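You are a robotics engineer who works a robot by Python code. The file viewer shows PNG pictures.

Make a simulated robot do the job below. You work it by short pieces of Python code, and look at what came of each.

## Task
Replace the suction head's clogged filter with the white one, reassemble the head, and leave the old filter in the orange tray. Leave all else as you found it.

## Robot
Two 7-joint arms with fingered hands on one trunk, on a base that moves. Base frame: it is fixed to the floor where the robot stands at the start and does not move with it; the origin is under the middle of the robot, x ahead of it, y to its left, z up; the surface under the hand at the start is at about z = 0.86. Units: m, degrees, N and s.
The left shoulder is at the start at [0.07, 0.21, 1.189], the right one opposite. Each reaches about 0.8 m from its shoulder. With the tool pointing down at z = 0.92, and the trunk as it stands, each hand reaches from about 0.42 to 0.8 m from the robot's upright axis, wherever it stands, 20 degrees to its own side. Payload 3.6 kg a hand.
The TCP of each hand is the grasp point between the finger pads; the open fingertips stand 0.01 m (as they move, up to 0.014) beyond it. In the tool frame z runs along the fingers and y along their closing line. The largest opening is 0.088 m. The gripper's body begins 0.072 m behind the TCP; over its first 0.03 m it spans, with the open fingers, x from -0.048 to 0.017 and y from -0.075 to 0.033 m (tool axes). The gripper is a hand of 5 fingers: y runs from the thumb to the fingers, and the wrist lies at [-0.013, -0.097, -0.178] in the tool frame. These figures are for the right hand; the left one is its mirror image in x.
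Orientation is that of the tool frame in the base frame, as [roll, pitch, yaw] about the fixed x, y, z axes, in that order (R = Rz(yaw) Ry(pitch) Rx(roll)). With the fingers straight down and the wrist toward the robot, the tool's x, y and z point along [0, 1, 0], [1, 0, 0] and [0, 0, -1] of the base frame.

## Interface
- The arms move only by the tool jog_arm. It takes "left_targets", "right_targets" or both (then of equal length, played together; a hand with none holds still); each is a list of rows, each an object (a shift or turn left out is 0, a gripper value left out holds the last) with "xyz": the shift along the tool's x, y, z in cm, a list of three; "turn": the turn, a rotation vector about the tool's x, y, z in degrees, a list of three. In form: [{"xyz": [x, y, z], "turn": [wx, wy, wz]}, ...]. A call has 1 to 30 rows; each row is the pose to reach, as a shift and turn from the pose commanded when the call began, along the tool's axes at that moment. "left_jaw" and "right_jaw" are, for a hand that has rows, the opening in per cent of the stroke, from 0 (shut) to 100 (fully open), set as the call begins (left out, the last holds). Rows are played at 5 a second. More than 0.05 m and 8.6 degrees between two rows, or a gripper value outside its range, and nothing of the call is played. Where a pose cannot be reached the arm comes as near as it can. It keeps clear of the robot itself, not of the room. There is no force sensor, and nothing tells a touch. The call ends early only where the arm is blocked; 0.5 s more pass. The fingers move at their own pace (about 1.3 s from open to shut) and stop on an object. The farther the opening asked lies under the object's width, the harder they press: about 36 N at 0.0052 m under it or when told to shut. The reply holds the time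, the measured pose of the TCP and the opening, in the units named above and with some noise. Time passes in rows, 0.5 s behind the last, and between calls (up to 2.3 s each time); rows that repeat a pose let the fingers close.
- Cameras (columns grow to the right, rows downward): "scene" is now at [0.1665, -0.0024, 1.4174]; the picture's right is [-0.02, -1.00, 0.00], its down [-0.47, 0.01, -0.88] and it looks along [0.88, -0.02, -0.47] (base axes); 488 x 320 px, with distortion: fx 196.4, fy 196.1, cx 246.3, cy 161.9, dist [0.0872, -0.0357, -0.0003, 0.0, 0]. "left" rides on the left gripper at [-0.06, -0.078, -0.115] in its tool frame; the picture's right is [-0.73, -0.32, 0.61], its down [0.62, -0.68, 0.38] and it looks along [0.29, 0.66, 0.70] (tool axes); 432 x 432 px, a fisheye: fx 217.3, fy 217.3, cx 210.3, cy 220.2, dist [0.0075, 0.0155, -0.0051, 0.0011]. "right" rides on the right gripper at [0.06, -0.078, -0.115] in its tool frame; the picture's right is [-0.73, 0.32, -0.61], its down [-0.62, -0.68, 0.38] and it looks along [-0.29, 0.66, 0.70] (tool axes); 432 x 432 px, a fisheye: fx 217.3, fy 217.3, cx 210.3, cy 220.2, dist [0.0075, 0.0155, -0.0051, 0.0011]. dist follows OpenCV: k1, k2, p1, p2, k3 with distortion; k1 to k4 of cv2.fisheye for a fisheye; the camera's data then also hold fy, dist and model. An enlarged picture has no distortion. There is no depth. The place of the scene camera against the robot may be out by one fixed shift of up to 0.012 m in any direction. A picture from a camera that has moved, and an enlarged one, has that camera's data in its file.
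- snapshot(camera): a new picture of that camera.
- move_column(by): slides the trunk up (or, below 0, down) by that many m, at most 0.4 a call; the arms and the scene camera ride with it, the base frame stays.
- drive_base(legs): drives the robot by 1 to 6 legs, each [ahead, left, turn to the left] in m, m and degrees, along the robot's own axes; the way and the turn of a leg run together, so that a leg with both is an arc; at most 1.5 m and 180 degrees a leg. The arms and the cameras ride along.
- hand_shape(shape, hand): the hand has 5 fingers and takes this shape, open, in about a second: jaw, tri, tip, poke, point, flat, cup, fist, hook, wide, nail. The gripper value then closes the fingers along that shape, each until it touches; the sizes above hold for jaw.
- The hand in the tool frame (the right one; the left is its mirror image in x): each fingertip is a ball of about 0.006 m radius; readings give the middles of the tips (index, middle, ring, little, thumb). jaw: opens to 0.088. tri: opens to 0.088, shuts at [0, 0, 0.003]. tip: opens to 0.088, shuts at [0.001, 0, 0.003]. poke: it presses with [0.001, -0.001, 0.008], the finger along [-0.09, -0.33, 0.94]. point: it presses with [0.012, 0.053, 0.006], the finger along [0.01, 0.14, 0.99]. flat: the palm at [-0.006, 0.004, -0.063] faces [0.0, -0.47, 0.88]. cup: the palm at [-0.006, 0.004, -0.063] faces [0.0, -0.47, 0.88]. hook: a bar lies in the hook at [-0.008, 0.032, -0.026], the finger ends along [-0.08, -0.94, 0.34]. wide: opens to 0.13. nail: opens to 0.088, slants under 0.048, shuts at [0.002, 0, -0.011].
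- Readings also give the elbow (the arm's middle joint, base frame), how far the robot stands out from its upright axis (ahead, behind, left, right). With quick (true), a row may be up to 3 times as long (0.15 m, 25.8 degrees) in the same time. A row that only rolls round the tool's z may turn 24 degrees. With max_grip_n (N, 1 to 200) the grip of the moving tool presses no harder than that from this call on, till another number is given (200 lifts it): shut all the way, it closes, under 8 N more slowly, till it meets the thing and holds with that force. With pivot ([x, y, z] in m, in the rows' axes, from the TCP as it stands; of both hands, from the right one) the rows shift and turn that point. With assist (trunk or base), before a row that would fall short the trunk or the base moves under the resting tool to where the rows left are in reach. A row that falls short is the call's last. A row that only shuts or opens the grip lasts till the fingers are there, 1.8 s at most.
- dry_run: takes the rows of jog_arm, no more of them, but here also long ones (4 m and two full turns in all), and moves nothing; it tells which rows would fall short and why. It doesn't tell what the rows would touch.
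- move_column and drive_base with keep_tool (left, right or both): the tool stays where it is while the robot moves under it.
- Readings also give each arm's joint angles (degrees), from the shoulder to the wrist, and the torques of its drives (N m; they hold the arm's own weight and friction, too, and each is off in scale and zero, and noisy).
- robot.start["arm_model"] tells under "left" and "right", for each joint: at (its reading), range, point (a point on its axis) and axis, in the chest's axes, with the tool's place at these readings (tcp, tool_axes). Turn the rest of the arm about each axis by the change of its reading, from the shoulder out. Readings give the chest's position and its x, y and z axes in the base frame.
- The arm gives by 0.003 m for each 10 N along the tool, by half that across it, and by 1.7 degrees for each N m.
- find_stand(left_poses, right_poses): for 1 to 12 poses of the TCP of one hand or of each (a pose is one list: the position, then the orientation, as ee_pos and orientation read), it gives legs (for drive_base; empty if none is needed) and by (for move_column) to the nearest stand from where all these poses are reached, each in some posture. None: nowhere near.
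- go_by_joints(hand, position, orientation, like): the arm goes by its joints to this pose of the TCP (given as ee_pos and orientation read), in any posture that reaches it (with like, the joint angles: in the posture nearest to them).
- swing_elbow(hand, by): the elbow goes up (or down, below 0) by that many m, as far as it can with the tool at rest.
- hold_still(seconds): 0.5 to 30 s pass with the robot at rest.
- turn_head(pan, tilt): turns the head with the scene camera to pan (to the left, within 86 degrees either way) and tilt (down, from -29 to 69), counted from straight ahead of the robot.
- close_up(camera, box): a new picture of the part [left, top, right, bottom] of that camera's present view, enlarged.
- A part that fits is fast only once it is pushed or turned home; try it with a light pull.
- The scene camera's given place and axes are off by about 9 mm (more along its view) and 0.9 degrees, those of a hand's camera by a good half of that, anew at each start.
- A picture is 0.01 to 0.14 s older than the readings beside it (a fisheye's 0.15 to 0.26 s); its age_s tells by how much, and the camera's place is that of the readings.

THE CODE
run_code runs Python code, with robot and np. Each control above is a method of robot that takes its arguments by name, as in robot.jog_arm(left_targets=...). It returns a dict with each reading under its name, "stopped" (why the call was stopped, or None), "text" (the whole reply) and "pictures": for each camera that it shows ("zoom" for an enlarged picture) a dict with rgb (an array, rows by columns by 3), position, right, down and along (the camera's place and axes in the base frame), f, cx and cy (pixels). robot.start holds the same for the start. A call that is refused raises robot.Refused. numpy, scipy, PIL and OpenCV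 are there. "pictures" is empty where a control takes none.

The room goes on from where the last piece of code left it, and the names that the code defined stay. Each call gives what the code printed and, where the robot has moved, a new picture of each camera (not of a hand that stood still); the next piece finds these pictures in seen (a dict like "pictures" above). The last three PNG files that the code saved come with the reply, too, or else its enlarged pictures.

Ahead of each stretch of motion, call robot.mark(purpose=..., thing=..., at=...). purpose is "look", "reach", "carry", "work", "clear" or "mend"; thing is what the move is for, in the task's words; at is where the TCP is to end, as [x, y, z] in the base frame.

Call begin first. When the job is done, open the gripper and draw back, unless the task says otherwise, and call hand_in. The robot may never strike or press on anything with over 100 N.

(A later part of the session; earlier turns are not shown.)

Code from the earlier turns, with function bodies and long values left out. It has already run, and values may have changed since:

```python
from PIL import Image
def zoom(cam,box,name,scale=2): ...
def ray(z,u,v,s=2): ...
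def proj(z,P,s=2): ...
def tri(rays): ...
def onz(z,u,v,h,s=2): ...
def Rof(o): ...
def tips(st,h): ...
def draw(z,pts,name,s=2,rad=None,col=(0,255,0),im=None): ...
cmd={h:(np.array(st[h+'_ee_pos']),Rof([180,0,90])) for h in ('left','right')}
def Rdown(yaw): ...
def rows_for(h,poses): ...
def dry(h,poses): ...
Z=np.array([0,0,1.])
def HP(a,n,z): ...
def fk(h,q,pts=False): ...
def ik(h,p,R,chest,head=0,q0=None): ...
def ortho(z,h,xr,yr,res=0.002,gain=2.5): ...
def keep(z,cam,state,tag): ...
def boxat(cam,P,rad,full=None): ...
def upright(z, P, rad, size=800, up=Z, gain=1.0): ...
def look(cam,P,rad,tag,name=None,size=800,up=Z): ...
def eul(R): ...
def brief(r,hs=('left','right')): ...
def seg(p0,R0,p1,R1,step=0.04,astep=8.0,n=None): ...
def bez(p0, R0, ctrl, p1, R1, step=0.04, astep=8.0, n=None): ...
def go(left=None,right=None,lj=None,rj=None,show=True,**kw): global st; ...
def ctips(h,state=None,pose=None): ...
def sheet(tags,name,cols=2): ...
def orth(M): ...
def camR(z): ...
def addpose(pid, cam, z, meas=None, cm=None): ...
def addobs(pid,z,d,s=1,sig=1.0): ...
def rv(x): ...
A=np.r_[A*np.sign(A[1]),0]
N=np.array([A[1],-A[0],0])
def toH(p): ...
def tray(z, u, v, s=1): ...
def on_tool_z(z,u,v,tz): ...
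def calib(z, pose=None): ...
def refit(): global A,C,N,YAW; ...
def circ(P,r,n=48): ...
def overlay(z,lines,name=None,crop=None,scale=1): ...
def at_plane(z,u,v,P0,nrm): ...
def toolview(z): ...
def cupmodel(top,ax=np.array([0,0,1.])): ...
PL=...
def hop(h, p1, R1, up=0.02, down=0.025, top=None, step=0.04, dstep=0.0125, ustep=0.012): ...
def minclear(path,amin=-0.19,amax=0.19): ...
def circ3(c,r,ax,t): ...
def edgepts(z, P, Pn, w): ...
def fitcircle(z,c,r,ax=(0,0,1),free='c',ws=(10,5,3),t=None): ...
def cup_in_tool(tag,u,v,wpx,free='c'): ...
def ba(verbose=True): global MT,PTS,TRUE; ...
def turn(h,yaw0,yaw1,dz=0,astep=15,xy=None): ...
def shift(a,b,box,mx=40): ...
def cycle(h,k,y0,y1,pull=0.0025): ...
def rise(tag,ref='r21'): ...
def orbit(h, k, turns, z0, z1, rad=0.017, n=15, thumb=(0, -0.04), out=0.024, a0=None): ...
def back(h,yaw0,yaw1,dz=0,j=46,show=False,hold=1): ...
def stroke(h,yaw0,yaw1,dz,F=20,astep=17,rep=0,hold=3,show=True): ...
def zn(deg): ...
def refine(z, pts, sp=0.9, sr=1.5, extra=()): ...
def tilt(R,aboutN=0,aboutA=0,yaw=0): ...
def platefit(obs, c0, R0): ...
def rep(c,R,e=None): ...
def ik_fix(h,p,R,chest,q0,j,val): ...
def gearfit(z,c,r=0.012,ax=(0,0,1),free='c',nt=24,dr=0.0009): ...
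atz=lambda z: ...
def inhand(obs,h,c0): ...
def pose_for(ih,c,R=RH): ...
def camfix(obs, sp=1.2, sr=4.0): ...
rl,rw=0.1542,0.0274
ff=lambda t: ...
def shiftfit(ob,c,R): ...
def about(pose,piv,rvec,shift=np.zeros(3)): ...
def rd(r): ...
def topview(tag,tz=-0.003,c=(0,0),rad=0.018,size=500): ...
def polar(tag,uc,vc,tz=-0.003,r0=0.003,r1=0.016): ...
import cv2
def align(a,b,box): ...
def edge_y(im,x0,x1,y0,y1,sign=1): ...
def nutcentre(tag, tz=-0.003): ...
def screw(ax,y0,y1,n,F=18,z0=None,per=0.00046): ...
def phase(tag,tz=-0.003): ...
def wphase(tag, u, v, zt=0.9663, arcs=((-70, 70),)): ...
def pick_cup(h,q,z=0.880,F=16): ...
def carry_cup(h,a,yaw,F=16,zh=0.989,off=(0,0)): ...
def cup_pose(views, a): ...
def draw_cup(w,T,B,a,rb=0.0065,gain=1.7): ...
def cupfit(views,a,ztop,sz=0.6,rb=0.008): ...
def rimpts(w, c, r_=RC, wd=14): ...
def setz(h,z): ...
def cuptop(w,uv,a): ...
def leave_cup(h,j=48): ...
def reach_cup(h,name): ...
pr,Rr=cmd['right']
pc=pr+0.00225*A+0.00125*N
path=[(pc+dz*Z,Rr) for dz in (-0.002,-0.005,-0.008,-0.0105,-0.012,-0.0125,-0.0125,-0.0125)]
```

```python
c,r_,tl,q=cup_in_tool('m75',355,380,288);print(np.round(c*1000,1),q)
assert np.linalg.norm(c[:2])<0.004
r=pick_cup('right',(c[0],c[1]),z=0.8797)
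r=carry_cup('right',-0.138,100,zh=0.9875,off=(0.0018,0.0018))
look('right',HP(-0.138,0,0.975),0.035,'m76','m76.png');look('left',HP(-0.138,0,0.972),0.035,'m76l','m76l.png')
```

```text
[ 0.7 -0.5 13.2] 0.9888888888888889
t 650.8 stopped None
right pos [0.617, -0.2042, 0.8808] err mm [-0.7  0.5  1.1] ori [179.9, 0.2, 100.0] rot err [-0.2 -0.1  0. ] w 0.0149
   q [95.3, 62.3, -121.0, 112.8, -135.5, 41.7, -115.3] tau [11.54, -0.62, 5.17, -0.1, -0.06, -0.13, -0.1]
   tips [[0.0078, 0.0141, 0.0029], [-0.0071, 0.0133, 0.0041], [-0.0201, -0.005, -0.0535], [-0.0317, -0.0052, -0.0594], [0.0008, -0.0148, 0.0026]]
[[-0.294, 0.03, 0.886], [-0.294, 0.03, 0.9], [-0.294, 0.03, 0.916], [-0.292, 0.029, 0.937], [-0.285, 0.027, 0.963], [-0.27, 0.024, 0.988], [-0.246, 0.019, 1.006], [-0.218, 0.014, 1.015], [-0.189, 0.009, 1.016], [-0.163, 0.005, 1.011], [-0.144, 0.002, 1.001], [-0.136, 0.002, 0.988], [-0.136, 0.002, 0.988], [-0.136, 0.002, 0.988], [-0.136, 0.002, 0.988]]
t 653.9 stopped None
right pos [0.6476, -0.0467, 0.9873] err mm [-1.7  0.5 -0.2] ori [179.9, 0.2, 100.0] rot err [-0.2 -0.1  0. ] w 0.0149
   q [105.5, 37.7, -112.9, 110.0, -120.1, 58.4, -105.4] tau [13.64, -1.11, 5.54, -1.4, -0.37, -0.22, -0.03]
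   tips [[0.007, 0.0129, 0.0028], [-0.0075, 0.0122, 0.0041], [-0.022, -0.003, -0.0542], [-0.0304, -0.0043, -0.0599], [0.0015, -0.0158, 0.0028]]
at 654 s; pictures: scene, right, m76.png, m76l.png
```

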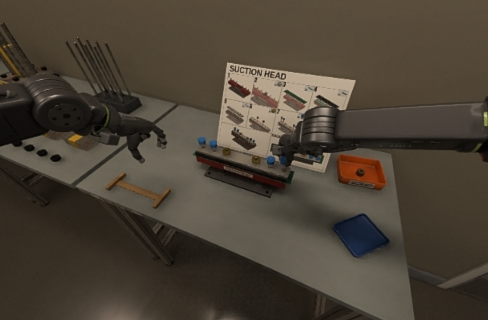

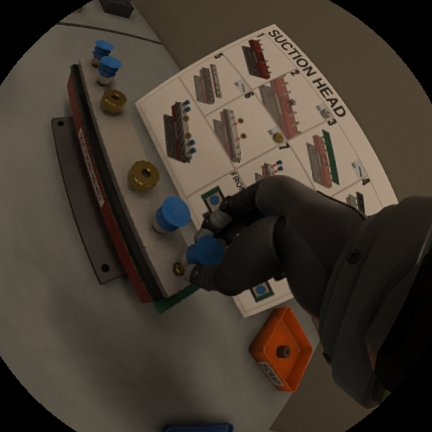

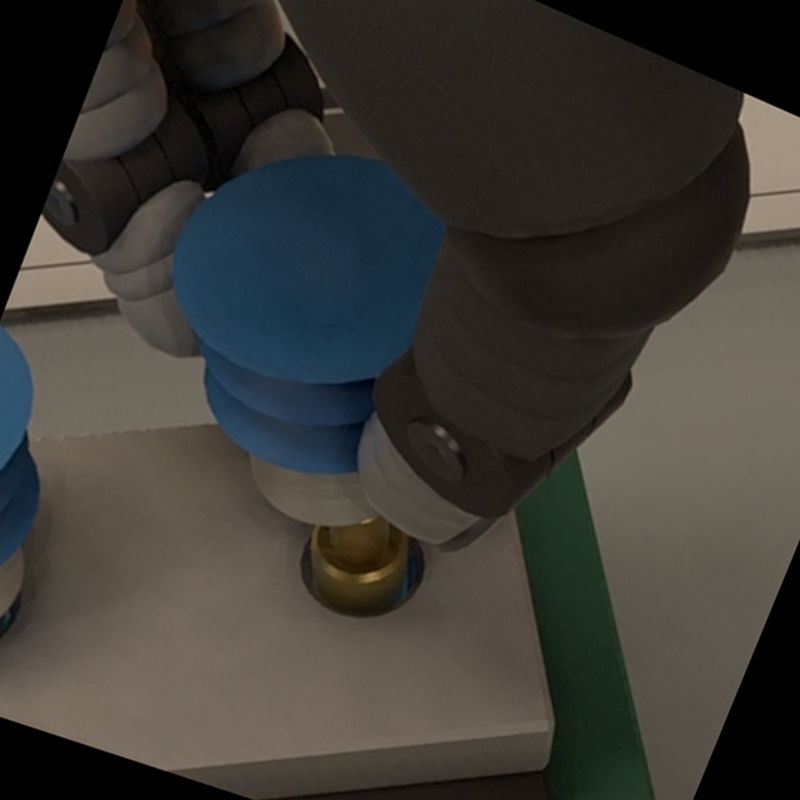

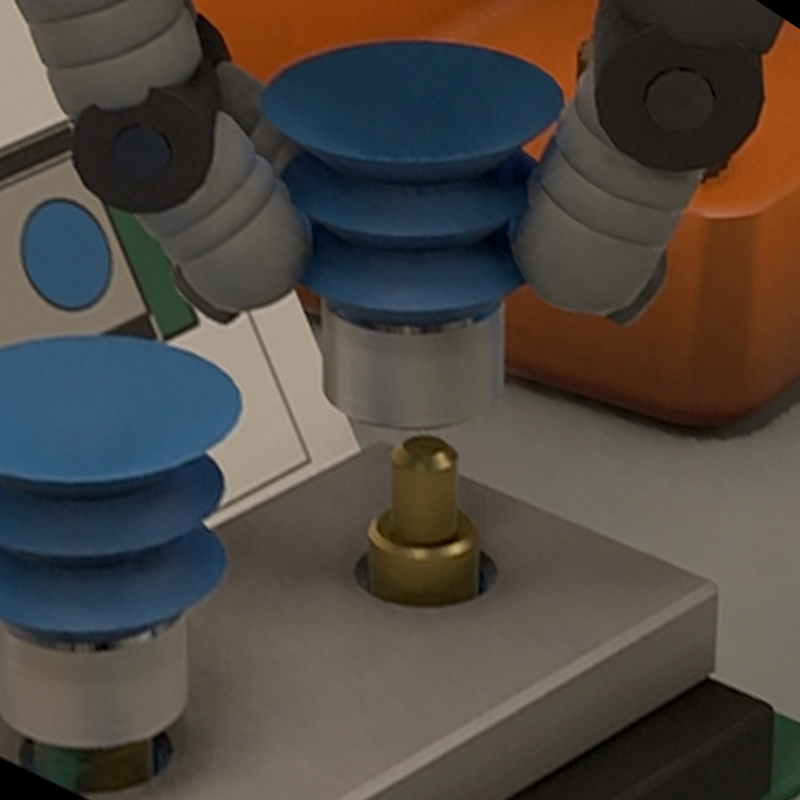

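```python
gR=camfix([('m76',{(-0.138,0,0.954):(359,543),(-0.138,0,0.9487):(363,567)})],sr=2)('m76')
gL=camfix([('m76l',{(-0.138,0,0.962):(425,446),(-0.138,0,0.954):(424,532)})],sr=2)('m76l')
vr=(gR,[(380,160),(320,155),(260,168),(205,202),(174,260),(185,315),(225,355),(280,378),(330,383),(370,379)],[(256,484),(278,510),(310,522),(345,525)])
vl=(gL,[(262,103),(285,71),(345,47),(415,41),(495,50),(545,73),(563,103),(538,137),(478,158),(410,165),(340,156),(285,134)],[(324,394),(345,413),(385,425),(415,427),(455,423),(487,411),(503,388)])
T,B=cupfit([vr,vl],-0.138,0.9955,sz=2)
```

```text
camfix [ 0.6  0.6  0.3  0.3 -0.3  0.2] res mm [ 0.2 -0.2 -0.2  0.2]
camfix [ 0.3  0.1 -0.2  0.2 -0.1  0.4] res mm [-0.   0.4  0.  -0.3]
top [-135.7   -0.4  996.9] bottom [-135.9   -0.4  969.4] tilt 0.3 rms mm 0.08
at 654 s; pictures: none, as the robot has not moved
```

```python
pr,Rr=cmd['right'];pc=pr-0.0021*A+0.0004*N
path=[(pc+dz*Z,Rr) for dz in (-0.002,-0.0045,-0.0075,-0.010,-0.0115,-0.012,-0.012,-0.012)]
r=go(right=path,max_grip_n=16)
look('left',HP(-0.138,0,0.967),0.03,'m77l','m77l.png')
```

```text
t 655.6 stopped None
right pos [0.648, -0.0478, 0.9758] err mm [-0.9  1.5  0.3] ori [179.9, 0.2, 100.0] rot err [-0.2 -0.1  0. ] w 0.0149
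   q [104.2, 37.9, -113.4, 110.0, -121.9, 57.6, -104.7] tau [13.58, -0.49, 5.73, -1.5, -0.28, -0.08, -0.01]
   tips [[0.007, 0.0129, 0.0028], [-0.0075, 0.0122, 0.0041], [-0.022, -0.003, -0.0542], [-0.0304, -0.0043, -0.0599], [0.0015, -0.0158, 0.0028]]
at 656 s; pictures: scene, right, m77l.png
```

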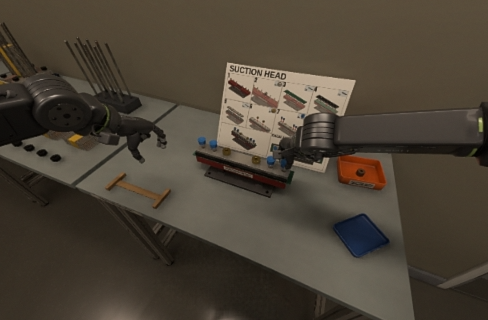

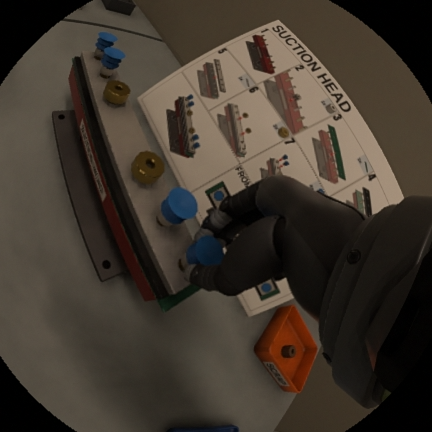

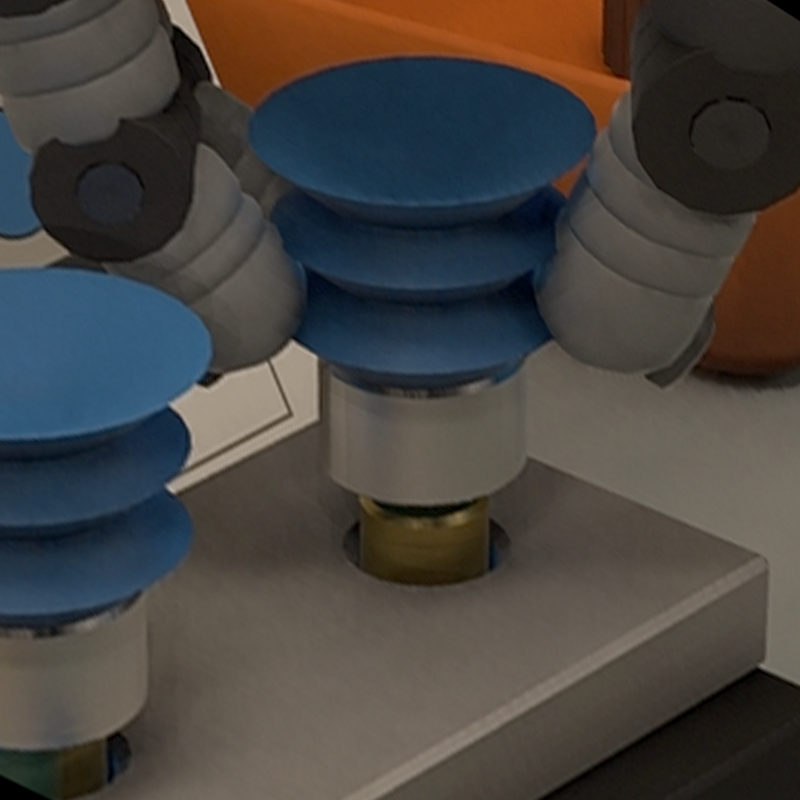

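```python
robot.mark(purpose="work",thing="blue cup",at=setz('right',0.9735)[0].tolist())
r=go(right=[setz('right',z) for z in (0.9738,0.972,0.970,0.968,0.968,0.968,0.968)],max_grip_n=16)
look('left',HP(-0.138,0,0.967),0.03,'m78l','m78l.png')
r=go(right=[setz('right',z) for z in (0.9705,0.973,0.975,0.975,0.975,0.975)],max_grip_n=16)
look('left',HP(-0.138,0,0.967),0.03,'m79l','m79l.png')
```

```text
t 657.1 stopped None
right pos [0.6471, -0.0484, 0.9718] err mm [-1.8  0.9  3.8] ori [179.8, 0.1, 100.1] rot err [-0.1 -0.2  0.1] w 0.0149
   q [104.6, 37.4, -114.7, 109.7, -122.3, 56.6, -103.9] tau [9.85, -2.15, 2.7, -0.96, 0.35, -0.13, -0.03]
   tips [[0.007, 0.0129, 0.0028], [-0.0071, 0.0121, 0.0021], [-0.022, -0.003, -0.0542], [-0.0304, -0.0043, -0.0599], [0.0007, -0.0148, 0.0016]]
t 658.4 stopped None
right pos [0.6476, -0.0488, 0.9734] err mm [-1.3  0.5 -1.6] ori [-179.9, 0.1, 100.1] rot err [-0.1  0.1  0.1] w 0.0133
   q [105.0, 37.6, -114.6, 110.1, -121.8, 56.9, -104.1] tau [16.2, -0.02, 7.25, -1.91, -0.76, -0.05, -0.06]
   tips [[0.007, 0.0129, 0.0028], [-0.0082, 0.0126, 0.0033], [-0.022, -0.003, -0.0542], [-0.0304, -0.0043, -0.0599], [0.0006, -0.0157, 0.0031]]
at 658 s; pictures: scene, m78l.png, m79l.png
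```

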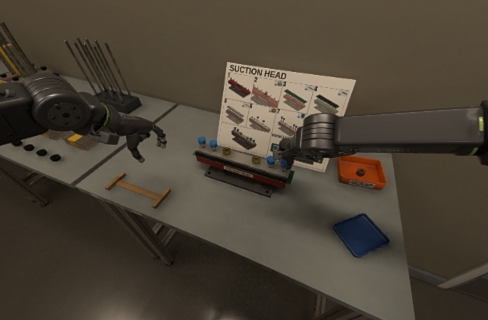

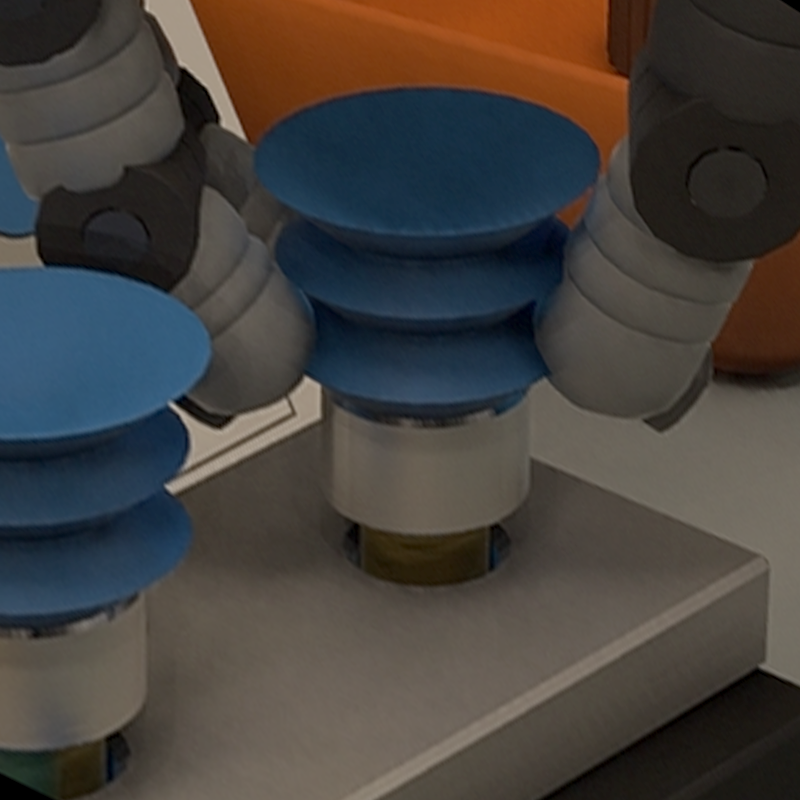

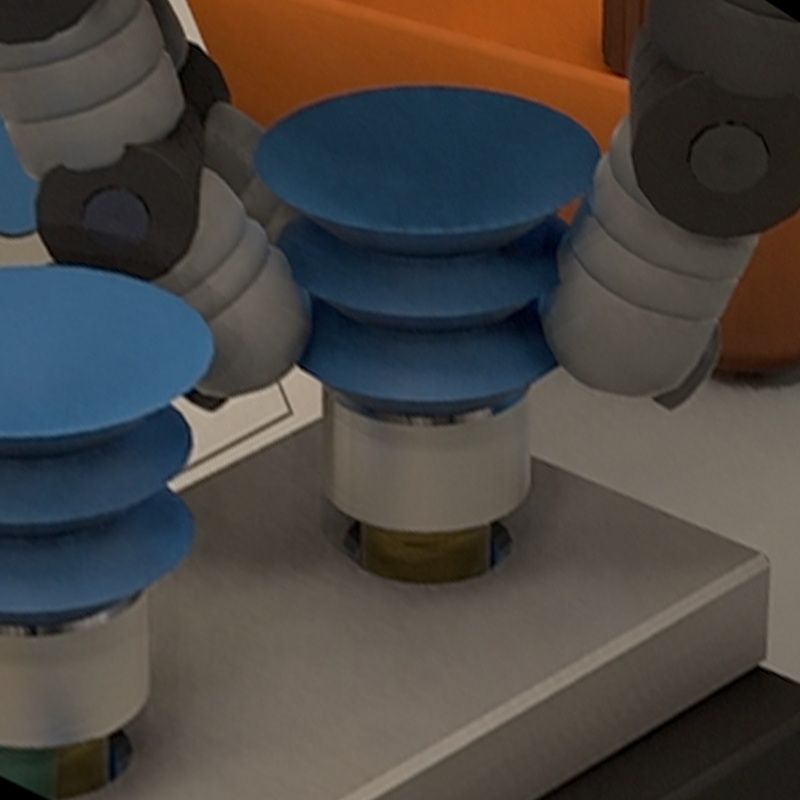

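```python
pe=HP(-0.20,-0.13,1.045)
robot.mark(purpose="clear",thing="blue cup",at=pe.tolist())
path=[setz('right',z) for z in (0.9735,0.9735,0.976,0.985,0.998)]
path+=bez(*path[-1],[path[-1][0]+0.035*Z,HP(-0.17,-0.06,1.05)],pe,Rdown(95),step=0.035)
path+=[path[-1]]*2
d=dry('right',path);assert d.startswith('every'),d
r=go(right=path,rj=55,max_grip_n=16)
look('scene',HP(0,0,0.94),0.19,'m80s','m80s.png');look('left',HP(0.08,0,0.955),0.10,'m80l','m80l.png');look('right',HP(-0.08,0,0.955),0.10,'m80r','m80r.png')
```

```text
t 661.3 stopped None
right pos [0.5029, -0.0592, 1.0452] err mm [-0.4 -0.7  0.2] ori [179.7, 0.2, 95.0] rot err [-0.2 -0.3  0. ] w 0.0479
   q [125.3, 44.4, -116.9, 142.3, -114.6, 71.4, -82.3] tau [10.57, -2.19, 4.37, -1.95, -0.27, 0.19, -0.09]
   tips [[0.0062, 0.0309, 0.0017], [-0.0083, 0.0298, 0.0033], [-0.0207, -0.006, -0.0464], [-0.0302, -0.0077, -0.0519], [0.0, -0.0307, 0.0018]]
at 661 s; pictures: scene, right, m80s.png, m80l.png, m80r.png
```

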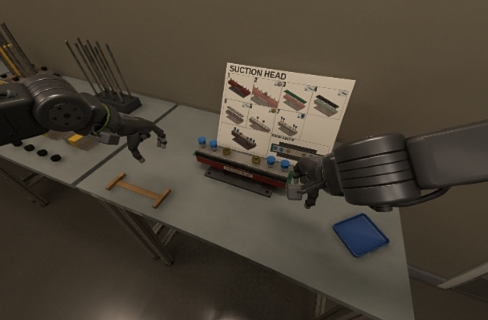

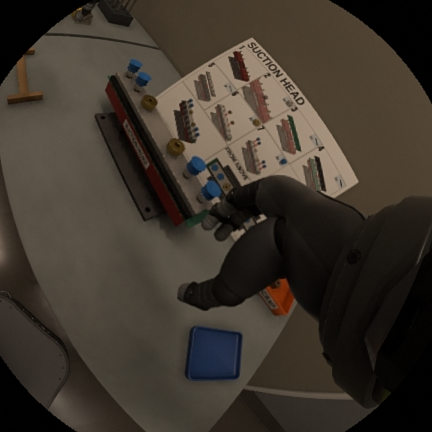

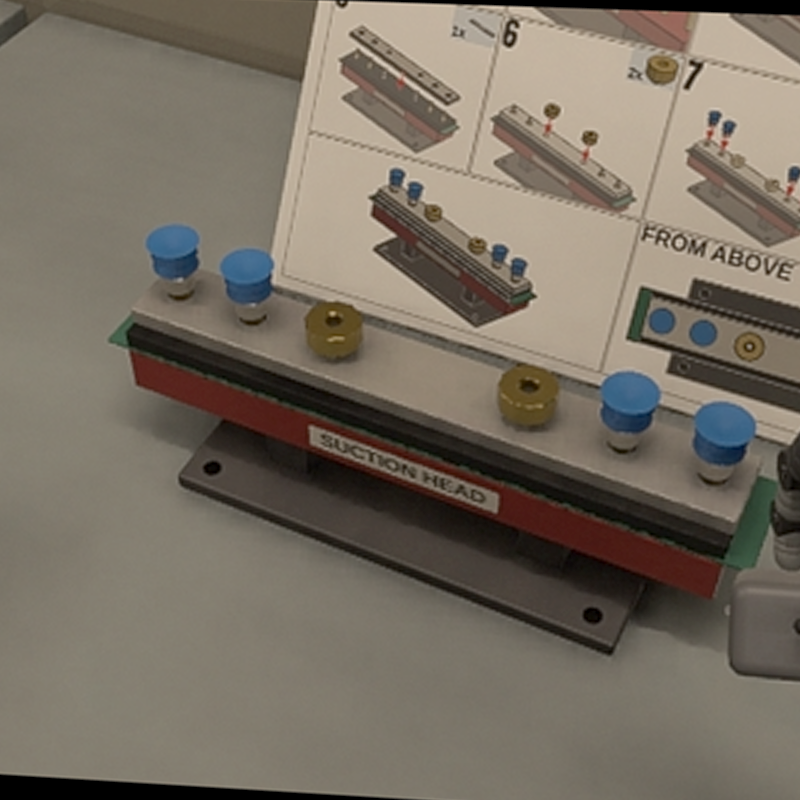

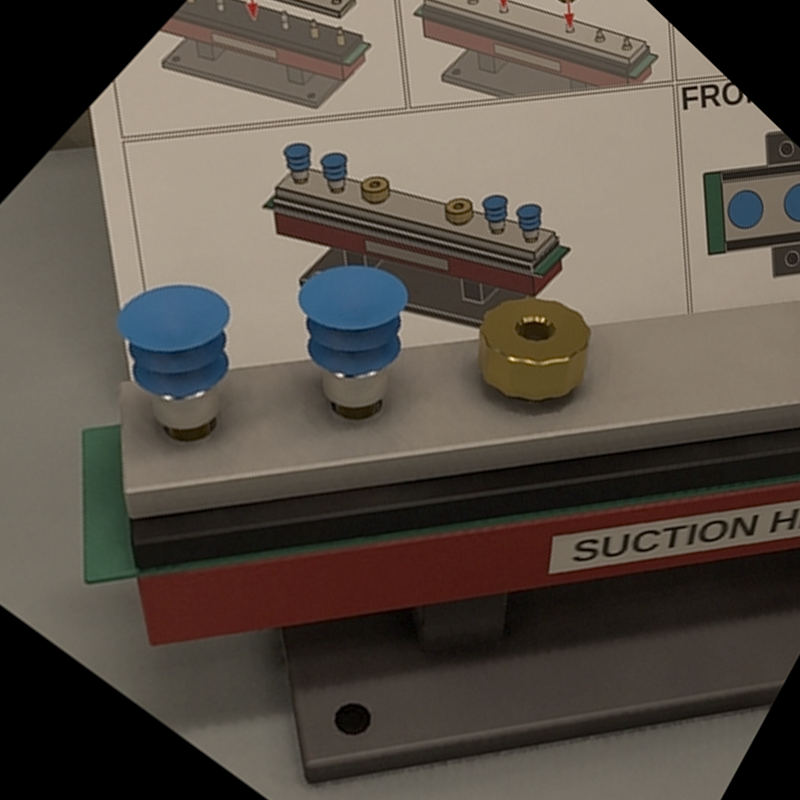

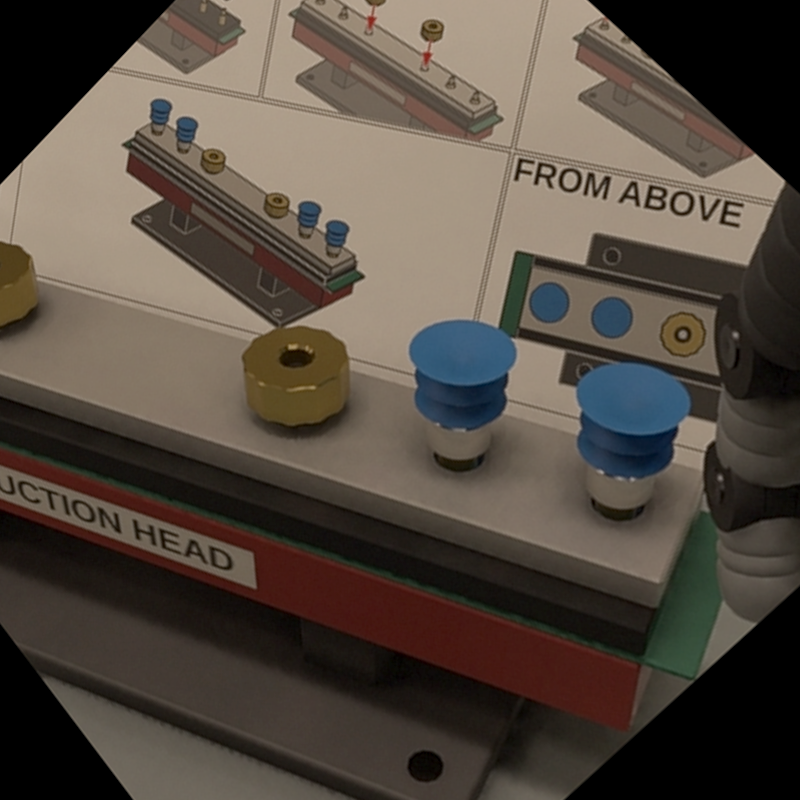

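```python
fL=camfix([('m80l',{'baseholeL':(352,719),'redFLbot':(151,645),(rl,-rw,0.926):(137,578)})],sr=2)
fR=camfix([('m80r',{'baseholeR':(425,766),'redFRbot':(629,728),(-rl,-rw,0.926):(639,662)})],sr=2)
print('start: cups 982.2, nuts 966.3')
for w,uv,a in ((fL('m80l'),(174,315),0.138),(fL('m80l'),(353,297),0.096),(fR('m80r'),(462,352),-0.096),(fR('m80r'),(632,398),-0.138)): cuptop(w,uv,a)
for w,uv,a in ((fL('m80l'),(535,328),0.05),(fR('m80r'),(296,356),-0.05)): print('nut',round(tri([ray(w,*uv,1),(HP(a,0,0),Z)])[0][2]*1000,1))
look('left',HP(0.05,0,0.96),0.025,'m81a');look('right',HP(-0.05,0,0.96),0.025,'m81b')
for t,a in (('m81a',0.05),('m81b',-0.05)):
    f_=fL if a>0 else fR;uv=proj(f_(t),np.array([HP(a,0,0.9663)]),1)[0];print('phase',wphase(t,*uv))
look('left',HP(-0.36,0.13,0.875),0.09,'m81t','m81t.png')
# the start picture warped to today's view on the table plane
s0=dict(robot.start['pictures']['scene']);s1=robot.snapshot(camera='scene')['pictures']['scene']
Image.fromarray(np.hstack([cv2.resize(s0['rgb'],None,fx=1.6,fy=1.6,interpolation=cv2.INTER_CUBIC),cv2.resize(s1['rgb'],None,fx=1.6,fy=1.6,interpolation=cv2.INTER_CUBIC)])).save('cmp.png')
look('scene',HP(0,0.17,0.99),0.2,'m81c','m81c.png')
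```

```text
camfix [ 0.3 -0.3 -0.6  0.2 -0.1  0.2] res mm [-0.2 -0.2 -0.1  0.3  0.3 -0.1]
camfix [ 3.   1.6 -0.2  1.6 -2.6 -0.1] res mm [ 0.2 -0.8 -0.3  0.2  0.   0.2]
start: cups 982.2, nuts 966.3
top z 982.09 off 0.2 q 0.96 [174. 317.]
top z 982.19 off 0.2 q 0.91 [353. 296.]
top z 981.57 off 0.4 q 0.97 [462. 351.]
top z 981.46 off 0.2 q 0.9 [632. 397.]
nut 966.2
nut 965.6
phase (4.5, 0.28, 13.31)
phase (1.0, 0.28, 13.05)
at 661 s; pictures: m81t.png, cmp.png, m81c.png
```

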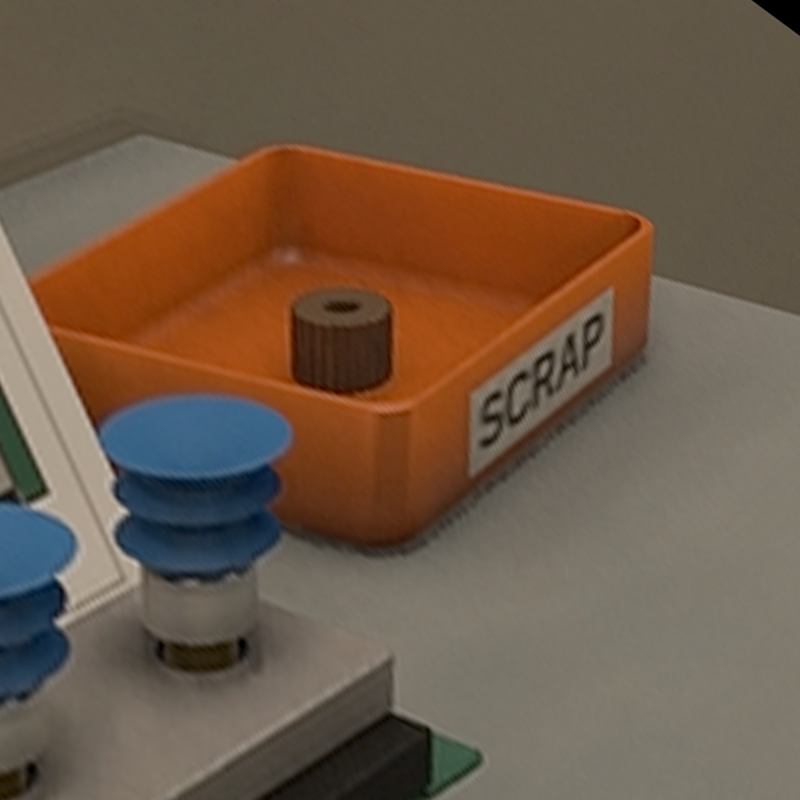

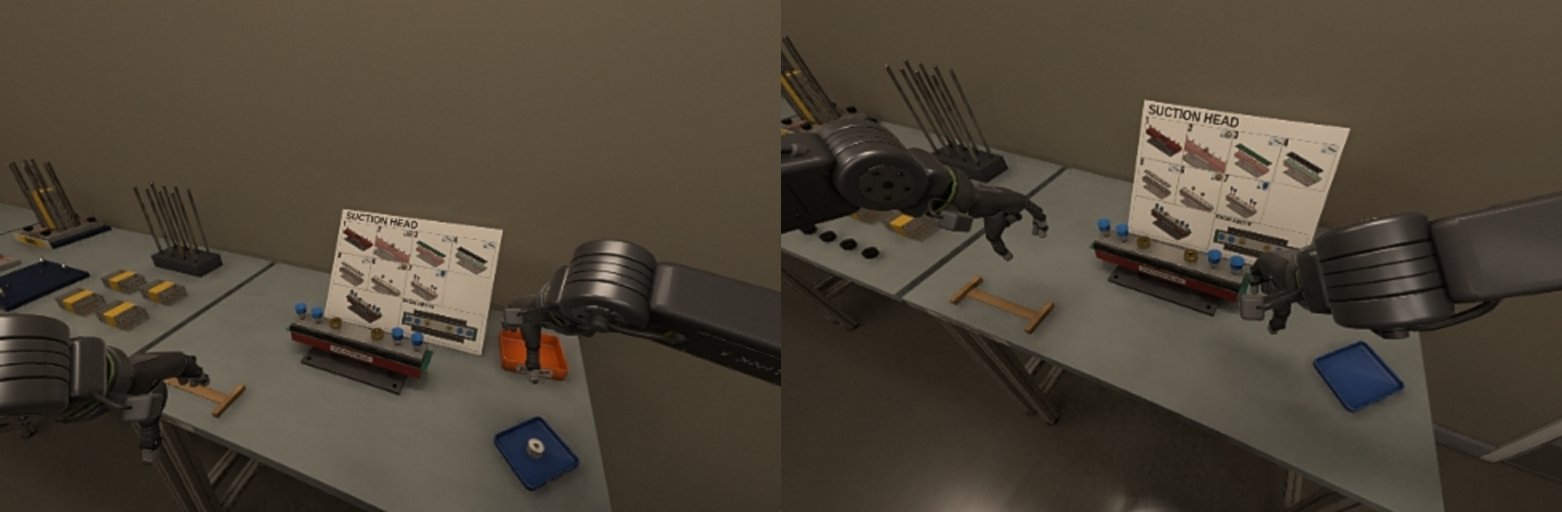

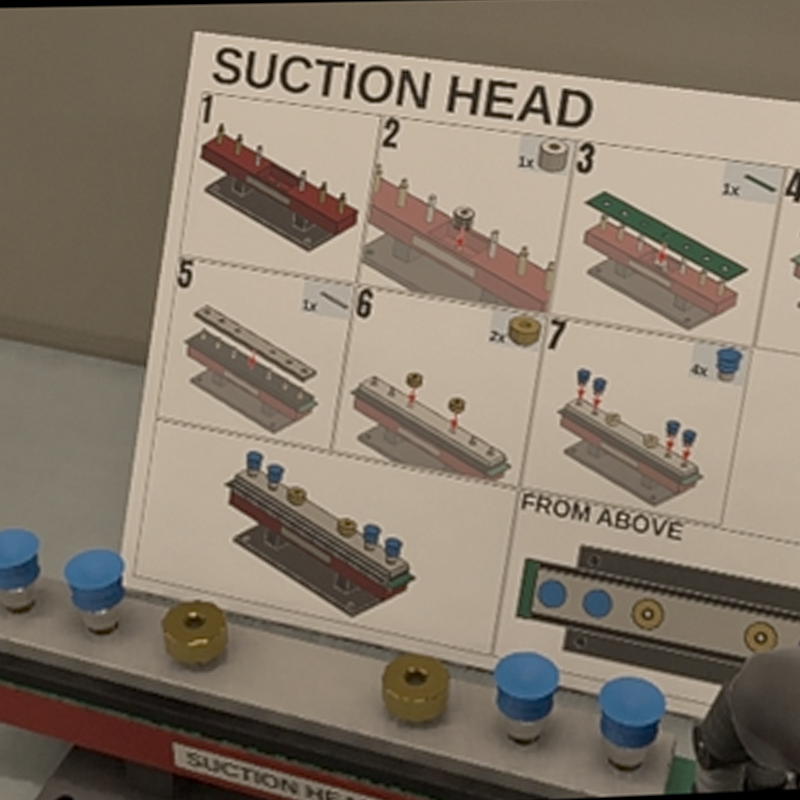

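Request:
hand_in()

```text
Handed in.
```

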